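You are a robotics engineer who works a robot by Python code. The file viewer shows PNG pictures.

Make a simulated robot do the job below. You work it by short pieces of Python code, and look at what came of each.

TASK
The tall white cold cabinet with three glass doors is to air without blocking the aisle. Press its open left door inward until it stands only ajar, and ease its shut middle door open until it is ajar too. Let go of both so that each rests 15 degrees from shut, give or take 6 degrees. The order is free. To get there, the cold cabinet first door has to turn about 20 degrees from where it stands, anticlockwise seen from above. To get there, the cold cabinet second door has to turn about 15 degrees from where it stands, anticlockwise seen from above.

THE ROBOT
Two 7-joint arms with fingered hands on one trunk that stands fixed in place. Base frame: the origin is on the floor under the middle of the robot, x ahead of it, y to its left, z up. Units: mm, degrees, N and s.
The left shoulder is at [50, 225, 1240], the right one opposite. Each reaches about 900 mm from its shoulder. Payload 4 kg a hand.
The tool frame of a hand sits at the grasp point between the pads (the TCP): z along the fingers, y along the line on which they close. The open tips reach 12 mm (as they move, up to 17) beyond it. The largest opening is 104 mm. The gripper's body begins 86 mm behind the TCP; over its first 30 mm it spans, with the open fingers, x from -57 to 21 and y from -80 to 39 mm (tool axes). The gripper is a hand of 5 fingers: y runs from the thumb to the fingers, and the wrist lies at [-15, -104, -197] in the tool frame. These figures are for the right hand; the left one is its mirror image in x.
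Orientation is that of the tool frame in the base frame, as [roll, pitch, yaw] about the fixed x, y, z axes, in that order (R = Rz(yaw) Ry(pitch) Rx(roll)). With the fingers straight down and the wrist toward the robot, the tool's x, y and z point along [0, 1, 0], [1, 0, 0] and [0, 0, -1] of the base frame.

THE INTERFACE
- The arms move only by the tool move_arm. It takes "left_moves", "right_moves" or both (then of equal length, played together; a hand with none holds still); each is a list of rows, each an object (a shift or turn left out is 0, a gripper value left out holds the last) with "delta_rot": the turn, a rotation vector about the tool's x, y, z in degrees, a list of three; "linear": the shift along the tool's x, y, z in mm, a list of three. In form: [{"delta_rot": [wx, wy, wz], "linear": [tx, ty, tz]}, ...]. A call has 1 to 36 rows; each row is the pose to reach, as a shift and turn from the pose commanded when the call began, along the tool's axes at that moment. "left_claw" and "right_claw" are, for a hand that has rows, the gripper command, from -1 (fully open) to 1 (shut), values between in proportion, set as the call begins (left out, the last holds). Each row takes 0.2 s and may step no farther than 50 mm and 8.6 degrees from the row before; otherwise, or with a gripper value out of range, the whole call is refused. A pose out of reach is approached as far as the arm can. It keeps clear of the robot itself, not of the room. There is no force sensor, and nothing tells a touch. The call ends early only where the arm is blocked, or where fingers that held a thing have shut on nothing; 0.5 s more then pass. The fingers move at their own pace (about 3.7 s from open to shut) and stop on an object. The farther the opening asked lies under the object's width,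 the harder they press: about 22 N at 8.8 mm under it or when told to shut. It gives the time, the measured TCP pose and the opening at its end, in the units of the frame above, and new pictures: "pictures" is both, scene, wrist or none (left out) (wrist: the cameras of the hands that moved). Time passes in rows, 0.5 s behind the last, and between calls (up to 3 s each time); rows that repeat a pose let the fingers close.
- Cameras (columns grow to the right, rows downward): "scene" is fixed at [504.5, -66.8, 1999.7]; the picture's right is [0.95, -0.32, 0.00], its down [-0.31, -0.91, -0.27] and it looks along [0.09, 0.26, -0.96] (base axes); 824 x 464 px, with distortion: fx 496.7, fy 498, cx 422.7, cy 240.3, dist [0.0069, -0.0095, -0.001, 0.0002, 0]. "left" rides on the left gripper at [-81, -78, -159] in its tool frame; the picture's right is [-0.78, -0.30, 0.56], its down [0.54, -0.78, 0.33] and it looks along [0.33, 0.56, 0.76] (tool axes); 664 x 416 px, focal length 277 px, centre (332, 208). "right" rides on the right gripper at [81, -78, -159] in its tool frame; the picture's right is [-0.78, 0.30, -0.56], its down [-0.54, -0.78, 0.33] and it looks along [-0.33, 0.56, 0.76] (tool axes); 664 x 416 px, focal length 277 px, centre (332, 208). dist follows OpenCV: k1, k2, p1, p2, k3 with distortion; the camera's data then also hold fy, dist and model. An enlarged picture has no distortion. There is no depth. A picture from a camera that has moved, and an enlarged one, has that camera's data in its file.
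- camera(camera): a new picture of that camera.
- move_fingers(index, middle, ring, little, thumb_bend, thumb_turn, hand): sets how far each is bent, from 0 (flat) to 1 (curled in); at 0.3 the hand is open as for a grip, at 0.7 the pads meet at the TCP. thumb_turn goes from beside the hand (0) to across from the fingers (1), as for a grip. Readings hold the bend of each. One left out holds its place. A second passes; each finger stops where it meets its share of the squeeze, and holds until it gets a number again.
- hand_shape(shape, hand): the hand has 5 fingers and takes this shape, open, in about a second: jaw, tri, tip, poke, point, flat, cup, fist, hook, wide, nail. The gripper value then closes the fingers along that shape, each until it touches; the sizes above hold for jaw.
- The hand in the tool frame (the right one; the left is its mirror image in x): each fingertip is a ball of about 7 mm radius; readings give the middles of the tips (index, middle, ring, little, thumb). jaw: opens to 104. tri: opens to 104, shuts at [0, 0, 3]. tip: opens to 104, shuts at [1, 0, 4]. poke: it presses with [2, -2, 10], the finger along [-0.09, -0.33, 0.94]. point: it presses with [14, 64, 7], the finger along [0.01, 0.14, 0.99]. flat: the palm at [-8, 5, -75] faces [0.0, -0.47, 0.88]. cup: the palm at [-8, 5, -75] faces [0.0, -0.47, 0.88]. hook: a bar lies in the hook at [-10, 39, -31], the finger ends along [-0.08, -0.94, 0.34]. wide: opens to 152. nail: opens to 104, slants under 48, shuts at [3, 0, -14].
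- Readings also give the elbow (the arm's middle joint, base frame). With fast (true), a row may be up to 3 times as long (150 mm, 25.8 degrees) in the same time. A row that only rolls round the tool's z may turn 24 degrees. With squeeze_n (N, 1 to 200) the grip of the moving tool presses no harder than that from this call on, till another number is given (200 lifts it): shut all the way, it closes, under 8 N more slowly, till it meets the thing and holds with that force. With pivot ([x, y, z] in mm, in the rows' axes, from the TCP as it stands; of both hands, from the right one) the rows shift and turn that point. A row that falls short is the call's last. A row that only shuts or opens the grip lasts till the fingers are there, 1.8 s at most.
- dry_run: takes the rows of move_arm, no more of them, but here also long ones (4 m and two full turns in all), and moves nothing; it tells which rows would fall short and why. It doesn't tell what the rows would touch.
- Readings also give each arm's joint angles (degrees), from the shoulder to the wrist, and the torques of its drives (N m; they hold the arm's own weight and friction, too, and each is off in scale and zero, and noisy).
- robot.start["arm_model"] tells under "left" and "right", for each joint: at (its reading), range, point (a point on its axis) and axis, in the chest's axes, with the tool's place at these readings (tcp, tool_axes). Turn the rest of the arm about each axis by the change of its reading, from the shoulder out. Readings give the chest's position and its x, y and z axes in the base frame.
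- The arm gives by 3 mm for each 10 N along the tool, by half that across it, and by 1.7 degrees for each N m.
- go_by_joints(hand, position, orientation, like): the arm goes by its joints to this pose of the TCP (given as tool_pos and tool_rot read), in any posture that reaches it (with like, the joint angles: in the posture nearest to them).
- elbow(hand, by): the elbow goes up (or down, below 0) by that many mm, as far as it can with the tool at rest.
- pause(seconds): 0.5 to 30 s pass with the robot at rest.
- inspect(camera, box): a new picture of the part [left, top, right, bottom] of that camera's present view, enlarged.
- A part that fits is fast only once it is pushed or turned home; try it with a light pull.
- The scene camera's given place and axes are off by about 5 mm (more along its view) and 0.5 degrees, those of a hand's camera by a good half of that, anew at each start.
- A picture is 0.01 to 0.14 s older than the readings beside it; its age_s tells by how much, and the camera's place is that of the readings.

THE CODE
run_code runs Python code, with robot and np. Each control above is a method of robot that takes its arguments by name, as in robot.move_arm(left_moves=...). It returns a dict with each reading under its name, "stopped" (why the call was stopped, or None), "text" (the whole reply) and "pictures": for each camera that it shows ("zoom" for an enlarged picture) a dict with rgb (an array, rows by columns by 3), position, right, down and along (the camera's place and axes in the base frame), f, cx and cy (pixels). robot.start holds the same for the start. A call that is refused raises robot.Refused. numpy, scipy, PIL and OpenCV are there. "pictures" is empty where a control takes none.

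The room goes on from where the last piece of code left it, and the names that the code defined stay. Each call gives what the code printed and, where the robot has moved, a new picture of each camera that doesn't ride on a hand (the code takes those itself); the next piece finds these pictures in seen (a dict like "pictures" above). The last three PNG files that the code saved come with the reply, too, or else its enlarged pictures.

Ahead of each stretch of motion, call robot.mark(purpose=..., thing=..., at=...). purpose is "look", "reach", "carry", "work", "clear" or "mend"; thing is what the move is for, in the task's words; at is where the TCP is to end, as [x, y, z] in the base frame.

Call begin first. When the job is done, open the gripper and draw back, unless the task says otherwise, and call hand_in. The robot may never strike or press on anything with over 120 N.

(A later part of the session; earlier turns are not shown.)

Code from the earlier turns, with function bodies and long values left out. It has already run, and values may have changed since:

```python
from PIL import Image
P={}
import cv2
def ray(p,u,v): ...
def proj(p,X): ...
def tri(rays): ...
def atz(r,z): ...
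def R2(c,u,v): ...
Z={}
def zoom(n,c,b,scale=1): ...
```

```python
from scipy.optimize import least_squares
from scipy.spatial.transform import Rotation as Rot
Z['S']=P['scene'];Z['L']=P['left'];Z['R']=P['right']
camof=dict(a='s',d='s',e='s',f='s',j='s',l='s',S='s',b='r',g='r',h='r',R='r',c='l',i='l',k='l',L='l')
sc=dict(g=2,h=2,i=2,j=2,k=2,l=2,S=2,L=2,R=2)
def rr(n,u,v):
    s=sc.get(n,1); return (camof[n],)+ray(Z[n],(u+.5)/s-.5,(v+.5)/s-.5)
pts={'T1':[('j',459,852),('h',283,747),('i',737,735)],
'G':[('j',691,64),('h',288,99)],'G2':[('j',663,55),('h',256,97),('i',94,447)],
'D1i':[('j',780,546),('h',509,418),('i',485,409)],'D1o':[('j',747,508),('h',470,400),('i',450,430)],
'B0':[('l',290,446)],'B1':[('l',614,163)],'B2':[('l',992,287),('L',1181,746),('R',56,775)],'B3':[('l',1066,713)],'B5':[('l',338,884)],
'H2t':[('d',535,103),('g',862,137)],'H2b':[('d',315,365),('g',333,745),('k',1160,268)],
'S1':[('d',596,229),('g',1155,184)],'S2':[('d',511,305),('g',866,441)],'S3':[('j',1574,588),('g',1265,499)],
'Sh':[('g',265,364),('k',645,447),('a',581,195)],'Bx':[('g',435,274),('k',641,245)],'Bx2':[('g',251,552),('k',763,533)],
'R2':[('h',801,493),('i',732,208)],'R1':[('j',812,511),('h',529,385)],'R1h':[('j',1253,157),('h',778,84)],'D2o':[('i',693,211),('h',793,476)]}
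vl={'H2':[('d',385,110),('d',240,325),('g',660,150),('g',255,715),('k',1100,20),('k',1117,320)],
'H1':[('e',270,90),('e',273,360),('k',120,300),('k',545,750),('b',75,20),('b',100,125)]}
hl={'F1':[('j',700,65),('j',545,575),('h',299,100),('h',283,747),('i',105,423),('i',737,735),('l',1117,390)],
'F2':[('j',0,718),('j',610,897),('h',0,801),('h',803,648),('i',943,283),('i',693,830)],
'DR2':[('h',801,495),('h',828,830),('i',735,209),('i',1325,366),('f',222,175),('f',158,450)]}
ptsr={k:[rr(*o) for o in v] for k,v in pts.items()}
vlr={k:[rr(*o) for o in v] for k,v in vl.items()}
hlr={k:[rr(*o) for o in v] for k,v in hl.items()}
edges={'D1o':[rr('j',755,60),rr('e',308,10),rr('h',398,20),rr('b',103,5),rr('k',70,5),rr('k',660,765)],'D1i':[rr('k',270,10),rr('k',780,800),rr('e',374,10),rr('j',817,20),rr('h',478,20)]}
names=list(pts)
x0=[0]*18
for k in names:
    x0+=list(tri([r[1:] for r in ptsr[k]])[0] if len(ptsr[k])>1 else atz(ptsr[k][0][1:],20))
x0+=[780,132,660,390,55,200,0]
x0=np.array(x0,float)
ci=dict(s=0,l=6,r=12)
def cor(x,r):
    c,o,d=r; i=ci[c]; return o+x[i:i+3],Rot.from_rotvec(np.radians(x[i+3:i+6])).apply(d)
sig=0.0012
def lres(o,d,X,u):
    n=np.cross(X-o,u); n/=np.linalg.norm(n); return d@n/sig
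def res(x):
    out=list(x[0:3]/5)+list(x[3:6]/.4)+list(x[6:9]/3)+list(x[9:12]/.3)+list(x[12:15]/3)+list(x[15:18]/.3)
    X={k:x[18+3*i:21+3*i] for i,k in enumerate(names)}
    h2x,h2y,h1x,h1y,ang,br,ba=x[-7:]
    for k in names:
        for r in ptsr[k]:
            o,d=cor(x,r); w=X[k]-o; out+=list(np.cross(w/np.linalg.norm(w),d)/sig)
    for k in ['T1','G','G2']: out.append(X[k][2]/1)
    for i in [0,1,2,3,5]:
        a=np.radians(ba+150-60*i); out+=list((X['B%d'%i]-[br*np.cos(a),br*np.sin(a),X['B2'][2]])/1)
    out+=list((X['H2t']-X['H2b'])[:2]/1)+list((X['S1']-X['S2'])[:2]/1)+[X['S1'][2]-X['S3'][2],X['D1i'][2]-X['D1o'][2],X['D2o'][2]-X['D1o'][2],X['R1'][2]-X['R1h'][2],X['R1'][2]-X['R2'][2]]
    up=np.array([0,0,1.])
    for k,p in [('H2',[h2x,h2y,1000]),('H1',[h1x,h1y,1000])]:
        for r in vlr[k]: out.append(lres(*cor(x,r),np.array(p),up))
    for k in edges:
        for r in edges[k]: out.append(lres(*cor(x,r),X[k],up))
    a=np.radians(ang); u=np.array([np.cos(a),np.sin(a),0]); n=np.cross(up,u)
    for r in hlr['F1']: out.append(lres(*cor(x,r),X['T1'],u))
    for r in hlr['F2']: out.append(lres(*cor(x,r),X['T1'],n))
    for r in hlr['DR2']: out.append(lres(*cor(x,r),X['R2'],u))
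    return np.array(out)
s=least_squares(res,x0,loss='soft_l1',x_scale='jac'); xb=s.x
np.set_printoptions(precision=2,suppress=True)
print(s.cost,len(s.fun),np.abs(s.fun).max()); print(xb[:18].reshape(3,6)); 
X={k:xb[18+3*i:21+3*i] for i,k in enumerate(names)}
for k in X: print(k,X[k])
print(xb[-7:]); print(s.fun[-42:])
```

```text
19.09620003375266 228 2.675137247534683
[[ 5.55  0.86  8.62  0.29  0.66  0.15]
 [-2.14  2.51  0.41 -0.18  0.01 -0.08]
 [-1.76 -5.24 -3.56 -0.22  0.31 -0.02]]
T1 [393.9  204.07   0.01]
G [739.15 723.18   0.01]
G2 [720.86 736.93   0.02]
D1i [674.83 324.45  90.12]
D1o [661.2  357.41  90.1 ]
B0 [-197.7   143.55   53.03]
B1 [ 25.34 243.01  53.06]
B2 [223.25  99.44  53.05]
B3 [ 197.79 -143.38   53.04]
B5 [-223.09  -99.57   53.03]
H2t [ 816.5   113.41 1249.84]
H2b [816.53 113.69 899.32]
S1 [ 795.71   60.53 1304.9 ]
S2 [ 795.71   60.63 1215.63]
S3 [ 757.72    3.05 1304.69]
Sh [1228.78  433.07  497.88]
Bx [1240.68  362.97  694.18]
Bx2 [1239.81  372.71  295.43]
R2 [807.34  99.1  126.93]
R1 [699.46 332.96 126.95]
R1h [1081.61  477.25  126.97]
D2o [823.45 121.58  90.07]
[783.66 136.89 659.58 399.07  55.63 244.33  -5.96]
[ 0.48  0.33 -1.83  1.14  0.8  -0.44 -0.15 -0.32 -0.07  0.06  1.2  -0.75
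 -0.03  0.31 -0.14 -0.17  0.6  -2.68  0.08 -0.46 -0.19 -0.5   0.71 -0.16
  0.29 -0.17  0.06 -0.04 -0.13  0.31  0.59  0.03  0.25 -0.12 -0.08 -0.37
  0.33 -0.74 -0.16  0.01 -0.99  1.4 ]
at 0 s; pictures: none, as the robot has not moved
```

```python
ang=np.radians(xb[-3]); U=np.array([np.cos(ang),np.sin(ang),0]); N=np.array([-U[1],U[0],0])
for o in [('f',156,459),('R',413,830),('i',1325,366)]:
    q=atz(cor(xb,rr(*o)),127); print(o,q,(q-X['D2o'])@U)
AM=robot.start['arm_model']; CH=np.array(robot.start['chest position'])
def fk(h,q):
    m=AM[h]; R=np.eye(3); t=np.zeros(3); P_=[]
    for i in range(7):
        p=np.array(m['point'][i]); a=np.array(m['axis'][i]); a=a/np.linalg.norm(a)
        P_.append(R@p+t+CH)
        Ri=Rot.from_rotvec(a*np.radians(q[i]-m['at'][i])).as_matrix()
        t=t+R@(p-Ri@p); R=R@Ri
    return R@np.array(m['tcp'])+t+CH, R@np.array(m['tool_axes']).T, np.array(P_)
def ik(h,p,R,q0):
    rg=np.array(AM[h]['range'])
    def f(q):
        a,b,_=fk(h,q); return np.r_[a-p,300*Rot.from_matrix(b@R.T).as_rotvec(),0.05*(q-q0)]
    s=least_squares(f,np.clip(q0,rg[:,0]+1,rg[:,1]-1),bounds=(rg[:,0],rg[:,1])); return s.x,np.linalg.norm(s.fun[:6])
def pose(r,h): return np.array(r[h+'_tool_pos']),Rot.from_euler('xyz',r[h+'_tool_rot'],degrees=True).as_matrix()
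cmd={h:pose(robot.start,h) for h in ['left','right']}
def Rh(head):
    a=np.radians(head); z=np.array([np.cos(a),np.sin(a),0]); x=np.array([0,0,-1.]); return np.c_[x,np.cross(z,x),z]
def rows(h,path):
    p0,R0=cmd[h]
    return [dict(linear=[float(v) for v in R0.T@(p-p0)],delta_rot=[float(v) for v in np.degrees(Rot.from_matrix(R0.T@R).as_rotvec())]) for p,R in path]
def ss(n): t=np.arange(1,n+1)/n; return t*t*(3-2*t)
def bez(ps,t):
    ps=[np.array(p,float) for p in ps]
    while len(ps)>1: ps=[a*(1-t)+b*t for a,b in zip(ps,ps[1:])]
    return ps[0]
def slerp(R0,R1,t): return R0@Rot.from_rotvec(t*Rot.from_matrix(R0.T@R1).as_rotvec()).as_matrix()
def go(h,path,**k):
    r=robot.move_arm(**{h+'_moves':rows(h,path)},**k); cmd[h]=path[-1]; print(r['text']); return r
def Rz(a): return Rot.from_euler('z',a,degrees=True).as_matrix()
H2=np.array([783.7,136.9,1160]); HG2=np.array([578.6,-268.3,1160])
Rg=Rh(-32); pg=H2+5*Rg[:,2]; ppre=H2-45*Rg[:,2]
p0,R0=cmd['right']
path1=[(bez([p0,ppre-60*Rg[:,2]+[0,0,10]-25*Rg[:,1],ppre],t),slerp(R0,Rg,t)) for t in ss(18)]
pull=[(HG2+Rz(15*t)@(pg-HG2),Rz(15*t)@Rg) for t in ss(12)]
q=np.array(robot.start['right_joint angles'])
for p,R in path1+[(pg,Rg)]+pull[3::4]:
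    q,e=ik('right',p,R,q); J=fk('right',q)[2]
    box=np.array([[x,y,z] for x in(-58,24) for y in(-68,74) for z in(-60,11)])@R.T+p
    print(p.round(),q.round(),round(e,1),J[3].round(),J[5].round(),'door2',((box-X['D2o'])@N).min().round(),'door1',(-(box-X['D1i'])@(Rz(-35)@N)).min().round())
print(robot.dry_run(right_moves=rows('right',path1+[(pg,Rg)]+pull))['text'])
```

```text
('f', 156, 459) [ 505.7  -348.19  127.  ] -567.131690053673
('R', 413, 830) [ 475.32 -386.63  127.  ] -616.0116418706061
('i', 1325, 366) [ 611.05 -187.93  127.  ] -375.377195042081
[ 605.    3. 1270.] [ 93.  12. -54.  81.  59. -99.  37.] 0.0 [ 395. -284. 1271.] [ 511.  -45. 1468.] door2 23.0 door1 251.0
[ 609.   11. 1265.] [ 93.  11. -55.  80.  58. -99.  36.] 0.0 [ 396. -276. 1272.] [ 510.  -31. 1461.] door2 24.0 door1 243.0
[ 615.   24. 1258.] [ 94.   9. -58.  79.  55. -97.  35.] 0.0 [ 398. -265. 1273.] [ 510.  -11. 1451.] door2 27.0 door1 228.0
[ 623.   40. 1248.] [ 94.   7. -61.  78.  52. -95.  33.] 0.0 [ 399. -251. 1274.] [ 508.   15. 1438.] door2 30.0 door1 209.0
[ 633.   58. 1237.] [ 95.   4. -65.  76.  49. -93.  31.] 0.0 [ 400. -234. 1276.] [ 507.   43. 1421.] door2 34.0 door1 188.0
[ 643.   77. 1225.] [ 95.   2. -69.  74.  45. -91.  29.] 0.0 [ 399. -215. 1277.] [ 505.   72. 1401.] door2 39.0 door1 166.0
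[ 655.   95. 1214.] [ 95.  -2. -73.  72.  41. -88.  27.] 0.0 [ 398. -196. 1277.] [ 503.  101. 1378.] door2 45.0 door1 145.0
[ 666.  111. 1203.] [ 95.  -5. -77.  69.  37. -85.  24.] 0.0 [ 396. -177. 1277.] [ 501.  126. 1353.] door2 50.0 door1 125.0
[ 678.  126. 1193.] [ 95.  -7. -82.  66.  33. -82.  22.] 0.0 [ 394. -160. 1275.] [ 501.  148. 1327.] door2 56.0 door1 109.0
[ 690.  138. 1184.] [ 95. -10. -86.  64.  28. -79.  20.] 0.0 [ 391. -145. 1271.] [ 501.  165. 1301.] door2 61.0 door1 96.0
[ 701.  147. 1177.] [ 95. -12. -90.  61.  24. -76.  19.] 0.0 [ 388. -133. 1267.] [ 502.  177. 1275.] door2 66.0 door1 86.0
[ 711.  154. 1171.] [ 94. -13. -94.  59.  21. -73.  17.] 0.0 [ 386. -124. 1263.] [ 504.  184. 1251.] door2 70.0 door1 81.0
[ 721.  158. 1167.] [ 94. -14. -98.  58.  17. -70.  16.] 0.0 [ 384. -118. 1259.] [ 508.  187. 1229.] door2 73.0 door1 78.0
[ 729.  161. 1164.] [  93.  -15. -101.   56.   14.  -68.   16.] 0.0 [ 384. -115. 1255.] [ 512.  186. 1210.] door2 76.0 door1 79.0
[ 736.  161. 1162.] [  93.  -15. -104.   56.   11.  -66.   15.] 0.0 [ 383. -114. 1252.] [ 516.  184. 1195.] door2 77.0 door1 80.0
[ 741.  161. 1161.] [  93.  -15. -106.   55.    8.  -65.   15.] 0.0 [ 383. -114. 1250.] [ 520.  180. 1184.] door2 75.0 door1 83.0
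[ 744.  161. 1160.] [  93.  -15. -108.   55.    7.  -64.   15.] 0.0 [ 383. -114. 1249.] [ 522.  178. 1177.] door2 73.0 door1 85.0
[ 746.  161. 1160.] [  93.  -15. -108.   54.    6.  -64.   15.] 0.0 [ 383. -114. 1248.] [ 523.  177. 1175.] door2 73.0 door1 86.0
[ 788.  134. 1160.] [  92.  -15. -109.   47.    6.  -56.   15.] 0.0 [ 385. -119. 1242.] [ 565.  150. 1175.] door2 23.0 door1 125.0
[ 760.  148. 1160.] [  93.  -11. -108.   57.    4.  -59.   17.] 0.0 [ 390. -138. 1252.] [ 537.  148. 1175.] door2 49.0 door1 102.0
[ 706.  167. 1160.] [  95.   -7. -108.   73.    2.  -62.   18.] 0.0 [ 396. -166. 1264.] [ 485.  140. 1175.] door2 96.0 door1 63.0
[ 677.  175. 1160.] [  96.   -4. -108.   80.    1.  -64.   19.] 0.0 [ 397. -179. 1269.] [ 457.  133. 1175.] door2 120.0 door1 46.0
every row is in reach
right fingertips at the last pose, as now bent (base frame): [[697.0, 229.0, 1154.0], [698.0, 230.0, 1171.0], [694.0, 231.0, 1188.0], [675.0, 235.0, 1203.0], [662.0, 118.0, 1160.0]]
at 0 s; pictures: scene
```

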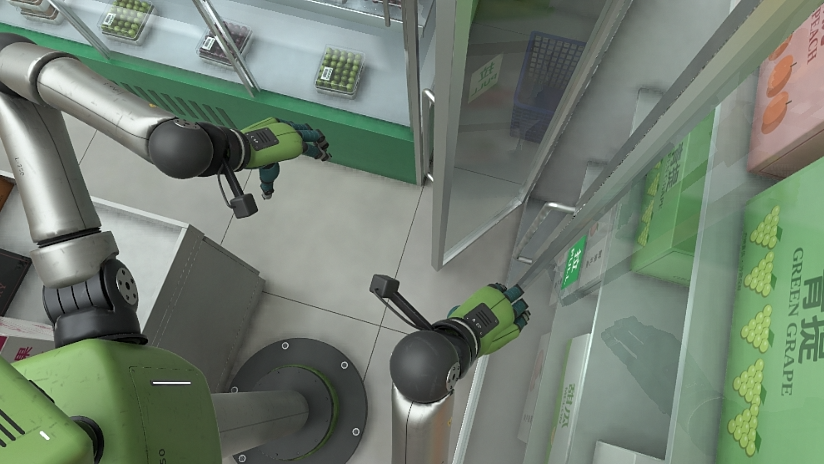

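```python
robot.mark(purpose='reach',thing='handle of the middle door',at=[float(v) for v in pg])
r=go('right',path1,right_claw=-0.05,pictures='both')
def corcam(p,c):
    i=ci[c]; Rc=Rot.from_rotvec(np.radians(xb[i+3:i+6])).as_matrix(); dt=xb[i:i+3]
    if c!='s':
        p0=P['left' if c=='l' else 'right']
        A0=np.c_[p0['right'],p0['down'],p0['along']]; A=np.c_[p['right'],p['down'],p['along']]; D=A@A0.T
        Rc=D@Rc@D.T; dt=D@dt
    q=dict(p); q['position']=p['position']+dt
    for k in ['right','down','along']: q[k]=Rc@p[k]
    return q
def overlay(p,c,segs,name,s=2):
    q=corcam(p,c); im=cv2.resize(p['rgb'],None,fx=s,fy=s,interpolation=cv2.INTER_CUBIC)
    for a,b in segs:
        W=np.linspace(a,b,25); W=W[(W-q['position'])@q['along']>20]
        if len(W):
            for u,v in proj(q,W):
                if abs(u)<5000 and abs(v)<5000: cv2.circle(im,(int(round((u+.5)*s-.5)),int(round((v+.5)*s-.5))),2,(255,0,0),-1)
    Image.fromarray(im).save(name)
def vert(p,a,b): return (np.r_[p[:2],a],np.r_[p[:2],b])
pm,Rm=pose(r,'right'); tips=np.array(r['right_fingertips'])@Rm.T+pm
overlay(r['pictures']['right'],'r',[vert(H2,900,1250),vert(X['D2o'],900,1400)]+[(t,t) for t in tips],'w.png')
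r1=r
```

```text
time_s: 4.2
left_tool_pos: [406.4, 321.8, 1243.2]
left_tool_rot: [-180.0, 0.0, 109.9]
left_width: 103.3
left_shape: jaw
left_bend: [0.3, 0.3, 0.3, 0.3, 0.3, 0.97]
left_fingertips: [[-5.6, 57.9, 3.3], [10.6, 58.8, 3.6], [28.0, 60.2, 0.5], [43.1, 56.9, -19.1], [-0.5, -58.8, 1.7]]
left_joint angles: [-4.3, 114.7, 35.2, 128.5, 93.5, -82.3, 69.7]
left_joint torques: [5.53, 8.07, 5.19, -5.03, -0.5, 0.26, 0.05]
left_elbow: [76.5, 535.4, 1395.3]
right_tool_pos: [746.1, 159.7, 1159.7]
right_tool_rot: [-81.1, 89.8, -113.2]
right_width: 54.3
right_shape: jaw
right_bend: [0.49, 0.49, 0.49, 0.49, 0.49, 1.0]
right_fingertips: [[6.1, 34.0, 3.9], [-11.3, 35.1, 3.8], [-26.9, 34.9, -0.8], [-42.0, 36.7, -12.3], [-0.2, -35.0, 2.2]]
right_joint angles: [83.7, -13.9, -92.4, 53.9, -6.5, -63.3, 4.7]
right_joint torques: [21.02, -1.29, 7.99, -1.06, -0.73, -0.19, 0.26]
right_elbow: [384.2, -117.7, 1201.9]
right joints allow a turn about the tool's z of: [40.0, -40.0]
chest position: [1.0, 0.2, 1239.3]
chest axes: [[1.0, 0.0, 0.0], [0.0, 1.0, 0.0], [0.0, 0.0, 1.0]]
at 4 s; pictures: scene, w.png
```

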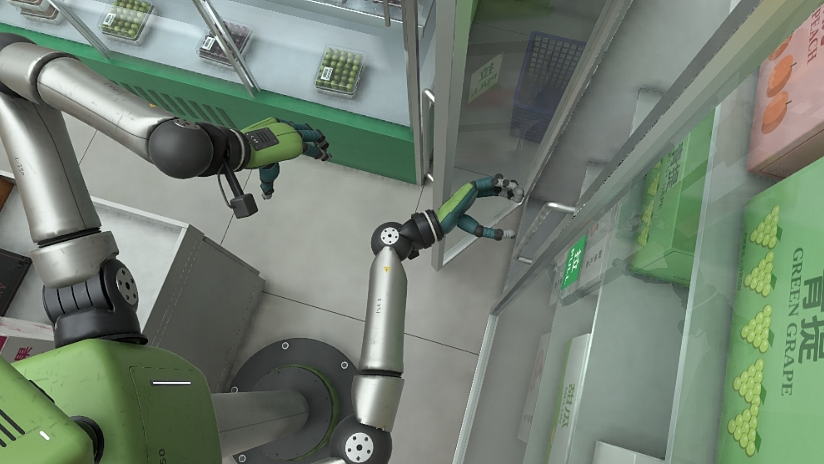

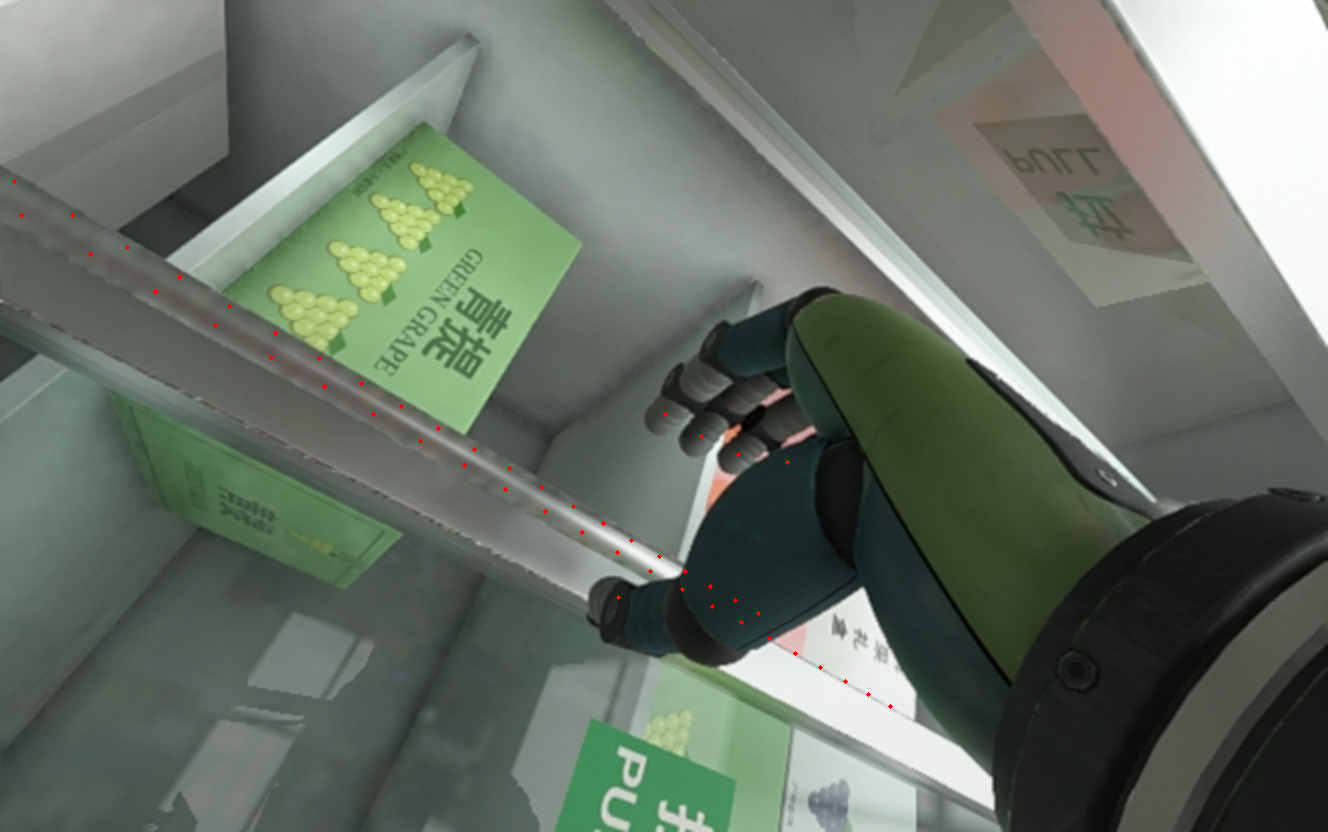

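```python
H2=H2-1.5*Rg[:,1]; pg=H2+6*Rg[:,2]
r=go('right',[(ppre+(pg-ppre)*t,Rg) for t in ss(4)])
r=go('right',[(pg,Rg)],right_claw=1,pictures='both')
overlay(r['pictures']['right'],'r',[vert(H2,900,1250)],'w.png')
zoom('m','scene',[440,160,620,262],1.5)
zoom('n','scene',[330,280,657,464],2); camof['n']='s'; sc['n']=2
```

```text
time_s: 5.4
left_tool_pos: [406.4, 321.8, 1243.2]
left_tool_rot: [-180.0, 0.0, 109.9]
left_width: 103.3
left_shape: jaw
left_bend: [0.3, 0.3, 0.3, 0.3, 0.3, 0.97]
left_fingertips: [[-5.6, 57.9, 3.3], [10.6, 58.8, 3.6], [28.0, 60.2, 0.5], [43.1, 56.9, -19.1], [-0.5, -58.8, 1.7]]
left_joint angles: [-4.3, 114.7, 35.2, 128.5, 93.5, -82.3, 69.7]
left_joint torques: [5.66, 8.28, 5.51, -5.39, -0.46, 0.21, 0.05]
left_elbow: [76.5, 535.4, 1395.3]
right_tool_pos: [789.2, 131.2, 1158.5]
right_tool_rot: [-69.6, 89.9, -101.6]
right_width: 54.3
right_shape: jaw
right_bend: [0.49, 0.49, 0.49, 0.49, 0.49, 1.0]
right_fingertips: [[6.1, 34.0, 3.9], [-11.3, 35.1, 3.8], [-26.9, 34.9, -0.8], [-42.0, 36.7, -12.3], [-0.2, -35.0, 2.2]]
right_joint angles: [83.6, -13.3, -91.8, 46.1, -7.4, -54.9, 5.4]
right_joint torques: [20.89, 0.01, 7.94, -0.94, -0.81, -0.12, 0.32]
right_elbow: [385.4, -124.7, 1205.4]
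right joints allow a turn about the tool's z of: [40.0, -30.0]
chest position: [1.1, 0.3, 1239.3]
chest axes: [[1.0, 0.0, -0.0001], [0.0, 1.0, -0.0001], [0.0001, 0.0001, 1.0]]
time_s: 8.1
left_tool_pos: [406.5, 322.0, 1243.1]
left_tool_rot: [-180.0, 0.0, 109.9]
left_width: 103.3
left_shape: jaw
left_bend: [0.3, 0.3, 0.3, 0.3, 0.3, 0.97]
left_fingertips: [[-5.6, 57.9, 3.3], [10.6, 58.8, 3.6], [28.0, 60.2, 0.5], [43.1, 56.9, -19.1], [-0.5, -58.8, 1.7]]
left_joint angles: [-4.3, 114.8, 35.2, 128.5, 93.5, -82.3, 69.7]
left_joint torques: [6.18, 8.21, 5.38, -5.37, -0.48, 0.21, 0.08]
left_elbow: [76.5, 535.4, 1395.3]
right_tool_pos: [790.6, 132.5, 1160.5]
right_tool_rot: [-19.0, 89.4, -51.1]
right_width: 1.8
right_shape: jaw
right_bend: [0.69, 0.71, 0.69, 0.71, 0.67, 1.0]
right_fingertips: [[12.6, 4.7, 3.8], [-10.7, 6.5, 2.8], [-28.0, 7.9, 0.5], [-42.3, 7.8, -12.5], [2.3, -10.5, 2.6]]
right_joint angles: [83.7, -13.3, -91.9, 46.0, -7.6, -54.8, 5.3]
right_joint torques: [18.65, -0.33, 6.38, -1.75, -0.05, -0.6, 0.38]
right_elbow: [381.4, -126.6, 1204.9]
right joints allow a turn about the tool's z of: [40.0, -30.0]
chest position: [1.2, 0.4, 1239.3]
chest axes: [[1.0, 0.0, -0.0002], [0.0, 1.0, -0.0002], [0.0002, 0.0002, 1.0]]
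at 8 s; pictures: scene, w.png, m.png, n.png
```

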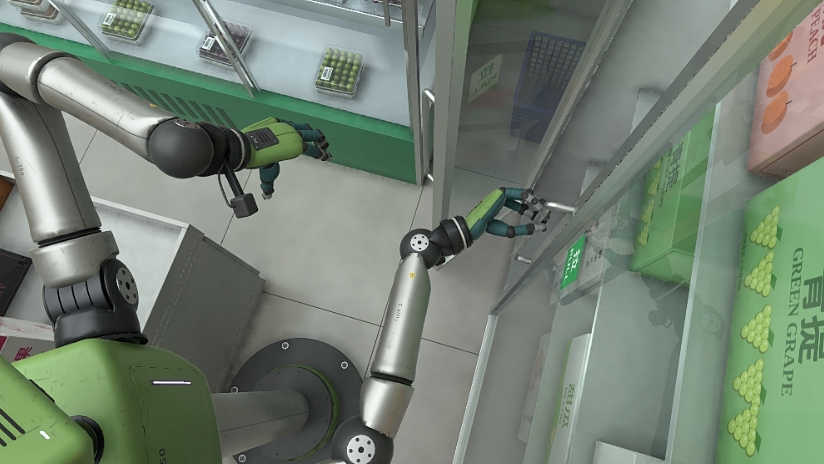

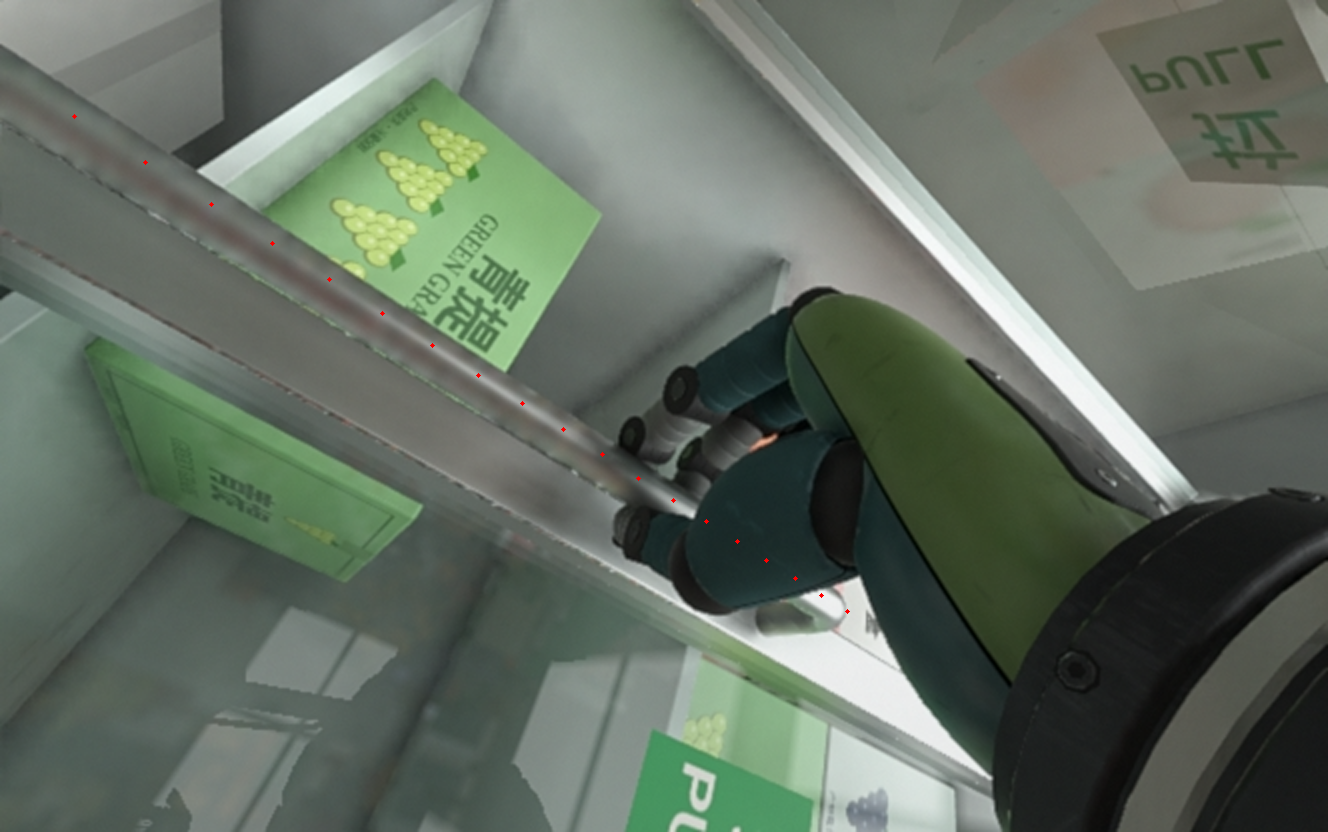

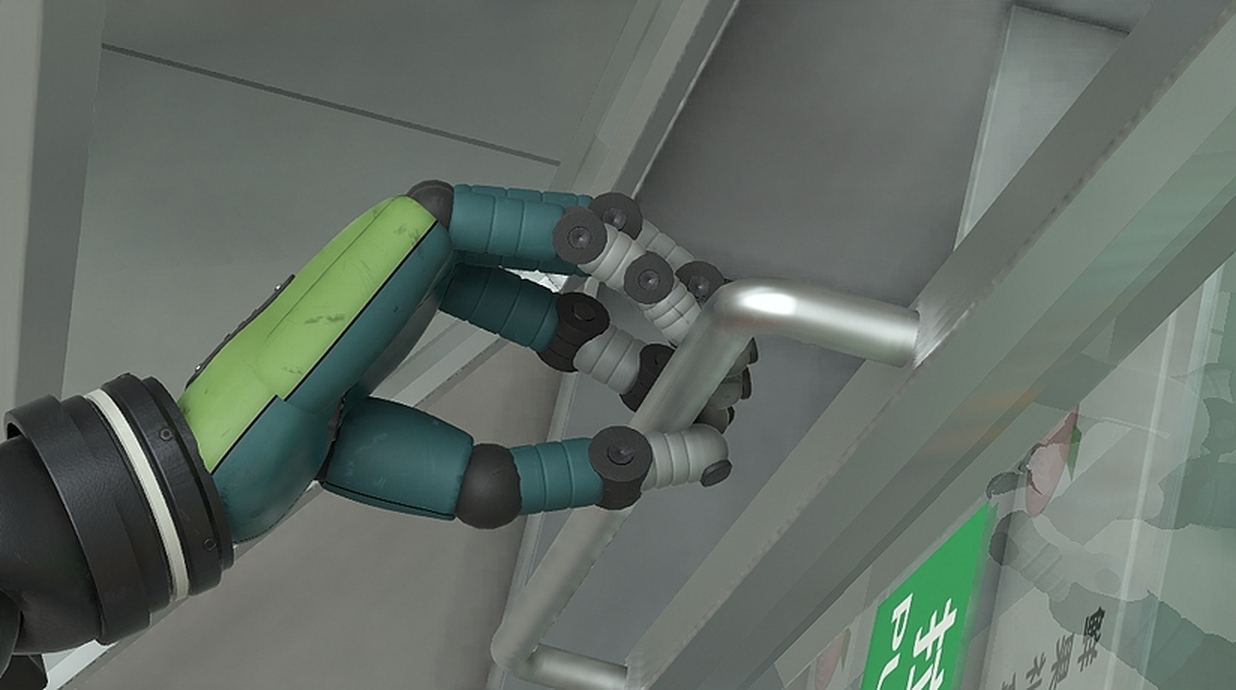

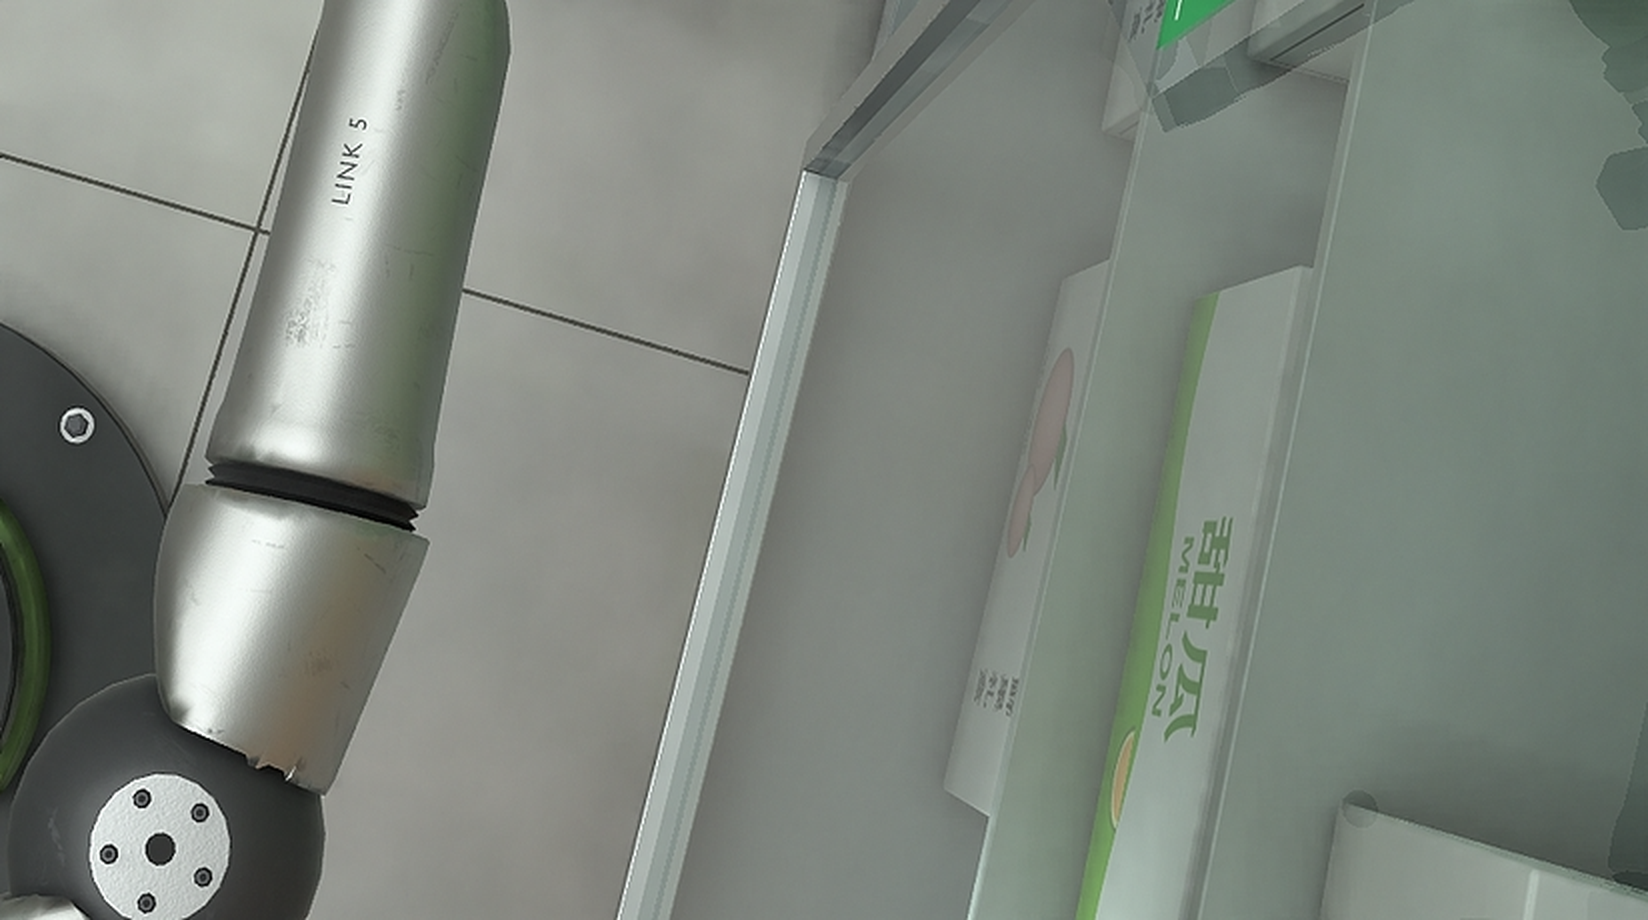

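```python
def rail(n,obs,z=127):
    Q=np.array([atz(cor(xb,rr(n,*o)),z) for o in obs]); d=Q[0]-Q[-1]; return Q,np.degrees(np.arctan2(d[1],d[0]))
Q0,a0=rail('n',[(805,171),(618,918)]); print(Q0,a0)
HG2=X['D2o']-720*U-18*N; HG2[2]=1160
pull=[(HG2+Rz(10.5*t)@(pg-HG2),Rz(10.5*t)@Rg) for t in ss(13)]
r=go('right',pull,pictures='both')
overlay(r['pictures']['right'],'r',[vert(HG2+Rz(10.5)@(H2-HG2),900,1250)],'w.png')
zoom('m','scene',[380,140,560,242],1.5)
zoom('n','scene',[330,280,657,464],2)
```

```text
[[ 805.96   99.5   127.  ]
 [ 500.81 -345.79  127.  ]] 55.57796747259315
time_s: 11.0
left_tool_pos: [407.7, 322.5, 1243.3]
left_tool_rot: [-180.0, 0.1, 109.8]
left_width: 103.3
left_shape: jaw
left_bend: [0.3, 0.3, 0.3, 0.3, 0.3, 0.97]
left_fingertips: [[-5.6, 57.9, 3.3], [10.6, 58.8, 3.6], [28.0, 60.2, 0.5], [43.1, 56.9, -19.1], [-0.5, -58.8, 1.7]]
left_joint angles: [-4.3, 114.8, 35.2, 128.4, 93.5, -82.3, 69.7]
left_joint torques: [5.89, 8.15, 5.33, -4.96, -0.48, 0.22, 0.11]
left_elbow: [76.5, 535.4, 1395.3]
right_tool_pos: [670.4, 191.8, 1159.2]
right_tool_rot: [-48.9, 89.0, -70.5]
right_width: 0.2
right_shape: jaw
right_bend: [0.69, 0.7, 0.69, 0.7, 0.68, 1.0]
right_fingertips: [[4.7, 6.2, 4.1], [-11.1, 5.4, 4.0], [-28.4, 8.0, 0.7], [-42.6, 8.6, -11.6], [0.7, -9.3, 2.5]]
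right_joint angles: [82.8, -7.5, -92.7, 75.8, -8.0, -68.2, 2.9]
right_joint torques: [17.42, 3.55, 10.16, -2.21, -0.53, -1.99, 0.58]
right_elbow: [388.6, -161.8, 1196.1]
right joints allow a turn about the tool's z of: [70.0, -60.0]
chest position: [0.5, 0.9, 1239.5]
chest axes: [[1.0, 0.0001, -0.0002], [-0.0001, 1.0, -0.0007], [0.0002, 0.0007, 1.0]]
at 11 s; pictures: scene, w.png, m.png, n.png
```

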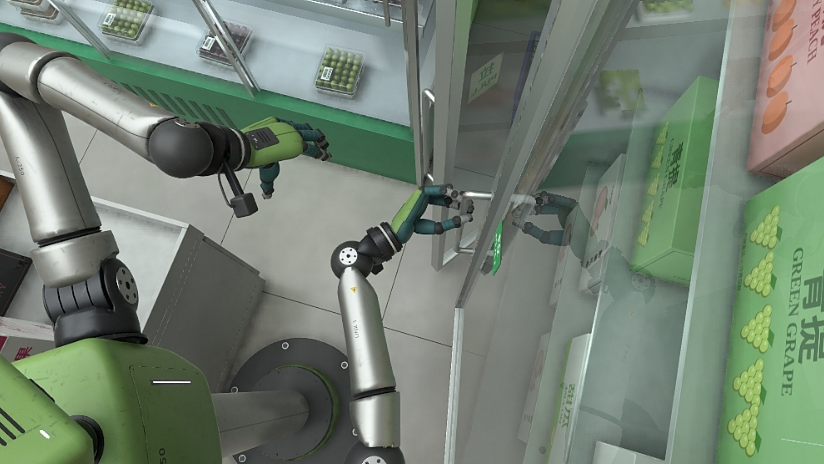

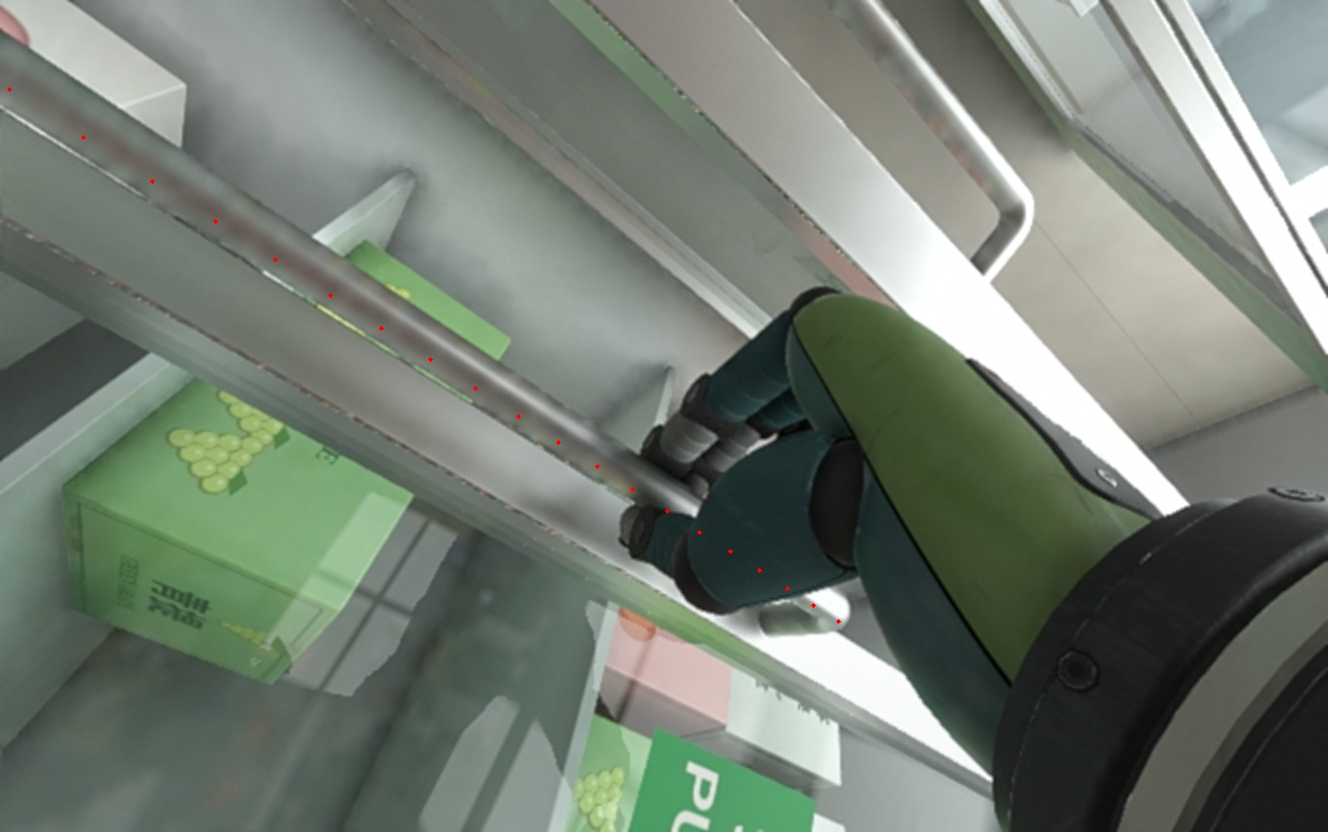

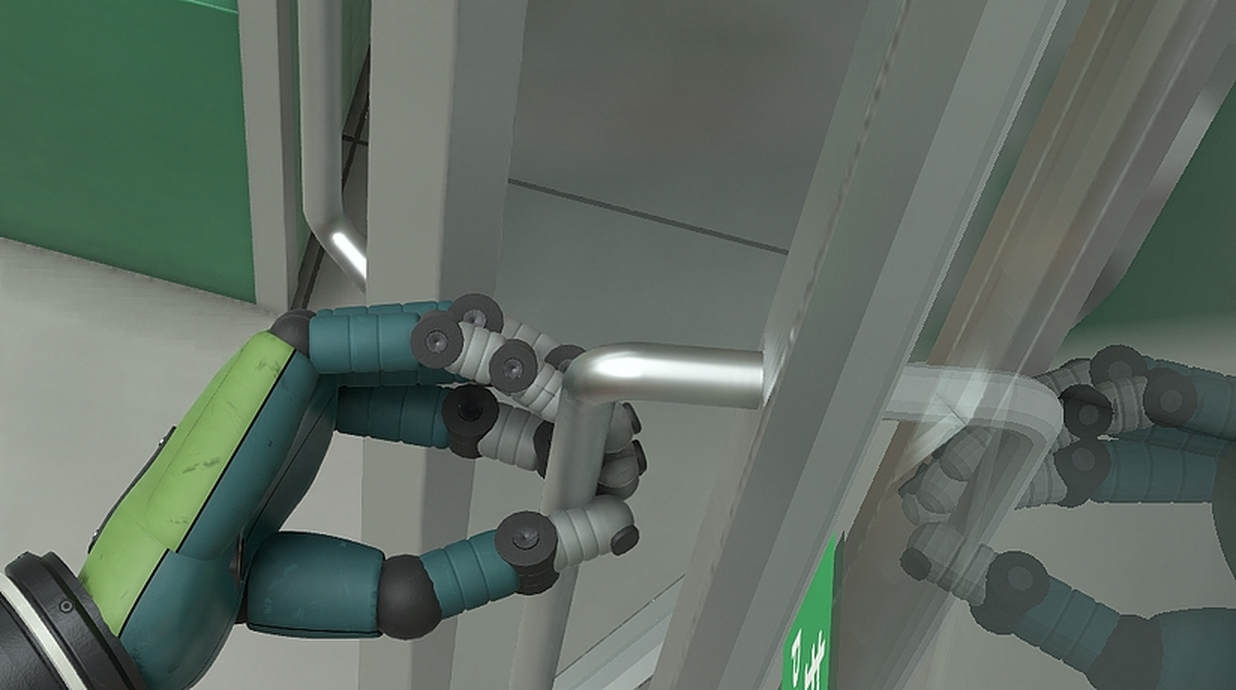

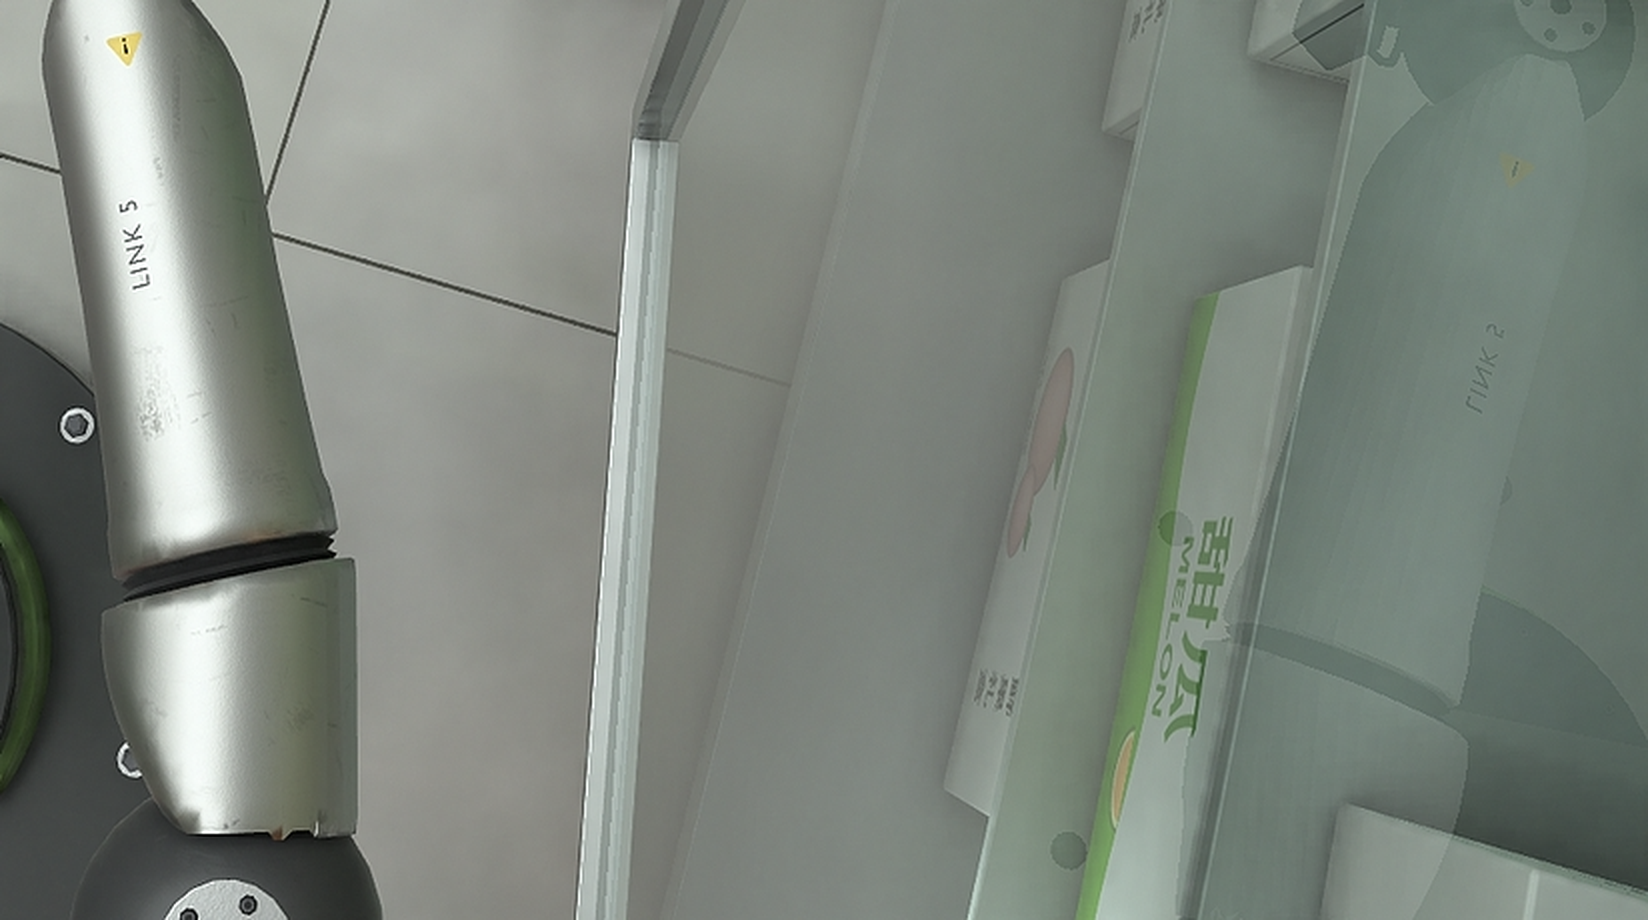

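```python
Q1,a1=rail('n',[(633,139),(578,918)]); print(Q1,a1,a1-a0)
A=Rz(a1-a0)[:2,:2]; hg=np.linalg.solve(np.eye(2)-A,Q1[0,:2]-A@Q0[0,:2]); HG2n=np.r_[hg,1160]
print(hg,(HG2n-X['D2o'])@U,(HG2n-X['D2o'])@N)
print('cmd',cmd['right'][0],'model',HG2n+Rz(a1-a0)@(pg-HG2n),'end',HG2n+Rz(15)@(pg-HG2n))
D2e=HG2n+Rz(15)@(X['D2o']-HG2n); H2e=HG2n+Rz(15)@(H2-HG2n); print(D2e,H2e)
q=np.array(r['right_joint angles'])
pe=HG2n+Rz(15)@(pg-HG2n); Re=Rz(15)@Rg
for p,R in [(pe,Re),(pe-60*Re[:,2],Re),(pe-110*Re[:,2],Re),(pe-110*Re[:,2]-[0,0,80],Re)]:
    q,e=ik('right',p,R,q); J=fk('right',q)[2]; print(p,q,J[3],J[5],(J[3]-D2e)@(Rz(15)@N))
```

```text
[[ 691.23  163.29  127.  ]
 [ 474.38 -337.07  127.  ]] 66.56808072739679 10.990113254803639
[ 417.09 -464.92] -713.5029171284926 4.368627628609726
cmd [ 669.89  187.04 1160.  ] model [ 667.31  192.2  1160.  ] end [ 620.74  208.09 1160.  ]
[657.8  206.77  90.07] [ 615.01  209.84 1160.  ]
[ 620.74  208.09 1160.  ] [ 82.41  -6.71 -92.87  84.91  -8.2  -72.     2.75] [ 393.09 -164.05 1192.69] [ 401.61  165.93 1175.07] 126.78546243514498
[ 563.37  225.63 1160.  ] [ 81.61 -10.08 -93.4   90.65  -8.57 -81.11   1.83] [ 388.26 -143.88 1188.35] [ 344.24  183.47 1175.07] 138.03013430274035
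[ 515.55  240.25 1160.  ] [ 80.85 -13.92 -94.    94.03  -9.02 -88.34   1.13] [ 381.41 -121.21 1184.68] [ 296.42  198.08 1175.07] 152.00014870433384
[ 515.55  240.25 1080.  ] [  74.35  -14.23 -101.99   89.89  -15.73  -86.78    7.81] [ 371.92 -119.83 1145.07] [ 296.41  198.08 1095.09] 161.41889523729836
at 11 s; pictures: none, as the robot has not moved
```

```python
robot.mark(purpose='work',thing='middle door',at=[float(v) for v in pe])
pc,Rc=cmd['right']; off=pc-(HG2n+Rz(10.6)@(pg-HG2n))
path=[(HG2n+Rz(10.6+4.4*t)@(pg-HG2n)+off*(1-t)**2,slerp(Rc,Re,t)) for t in ss(7)]
r=go('right',path)
zoom('m','scene',[360,140,540,242],1.5)
zoom('n','scene',[330,280,657,464],2)
```

```text
time_s: 12.8
left_tool_pos: [407.1, 322.0, 1244.7]
left_tool_rot: [-180.0, 0.0, 109.8]
left_width: 103.3
left_shape: jaw
left_bend: [0.3, 0.3, 0.3, 0.3, 0.3, 0.97]
left_fingertips: [[-5.6, 57.9, 3.3], [10.6, 58.8, 3.6], [28.0, 60.2, 0.5], [43.1, 56.9, -19.1], [-0.5, -58.8, 1.7]]
left_joint angles: [-4.3, 114.7, 35.1, 128.5, 93.5, -82.3, 69.7]
left_joint torques: [5.41, 8.26, 5.4, -5.2, -0.47, 0.28, 0.09]
left_elbow: [76.5, 535.4, 1395.3]
right_tool_pos: [621.7, 208.0, 1159.4]
right_tool_rot: [-56.1, 89.1, -72.9]
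right_width: 0.3
right_shape: jaw
right_bend: [0.7, 0.71, 0.7, 0.7, 0.68, 1.0]
right_fingertips: [[4.7, 6.2, 4.1], [-10.6, 4.7, 2.9], [-28.4, 8.0, 0.7], [-43.1, 7.5, -11.3], [0.7, -9.3, 2.5]]
right_joint angles: [82.9, -6.8, -93.6, 84.5, -7.9, -71.7, 2.6]
right_joint torques: [21.07, -0.16, 12.37, -1.45, -2.03, -0.45, 0.48]
right_elbow: [391.9, -164.4, 1196.8]
right joints allow a turn about the tool's z of: [70.0, -70.0]
chest position: [0.0, -0.6, 1240.6]
chest axes: [[1.0, -0.0001, -0.0002], [0.0001, 1.0, -0.0001], [0.0002, 0.0001, 1.0]]
at 13 s; pictures: scene, m.png, n.png
```

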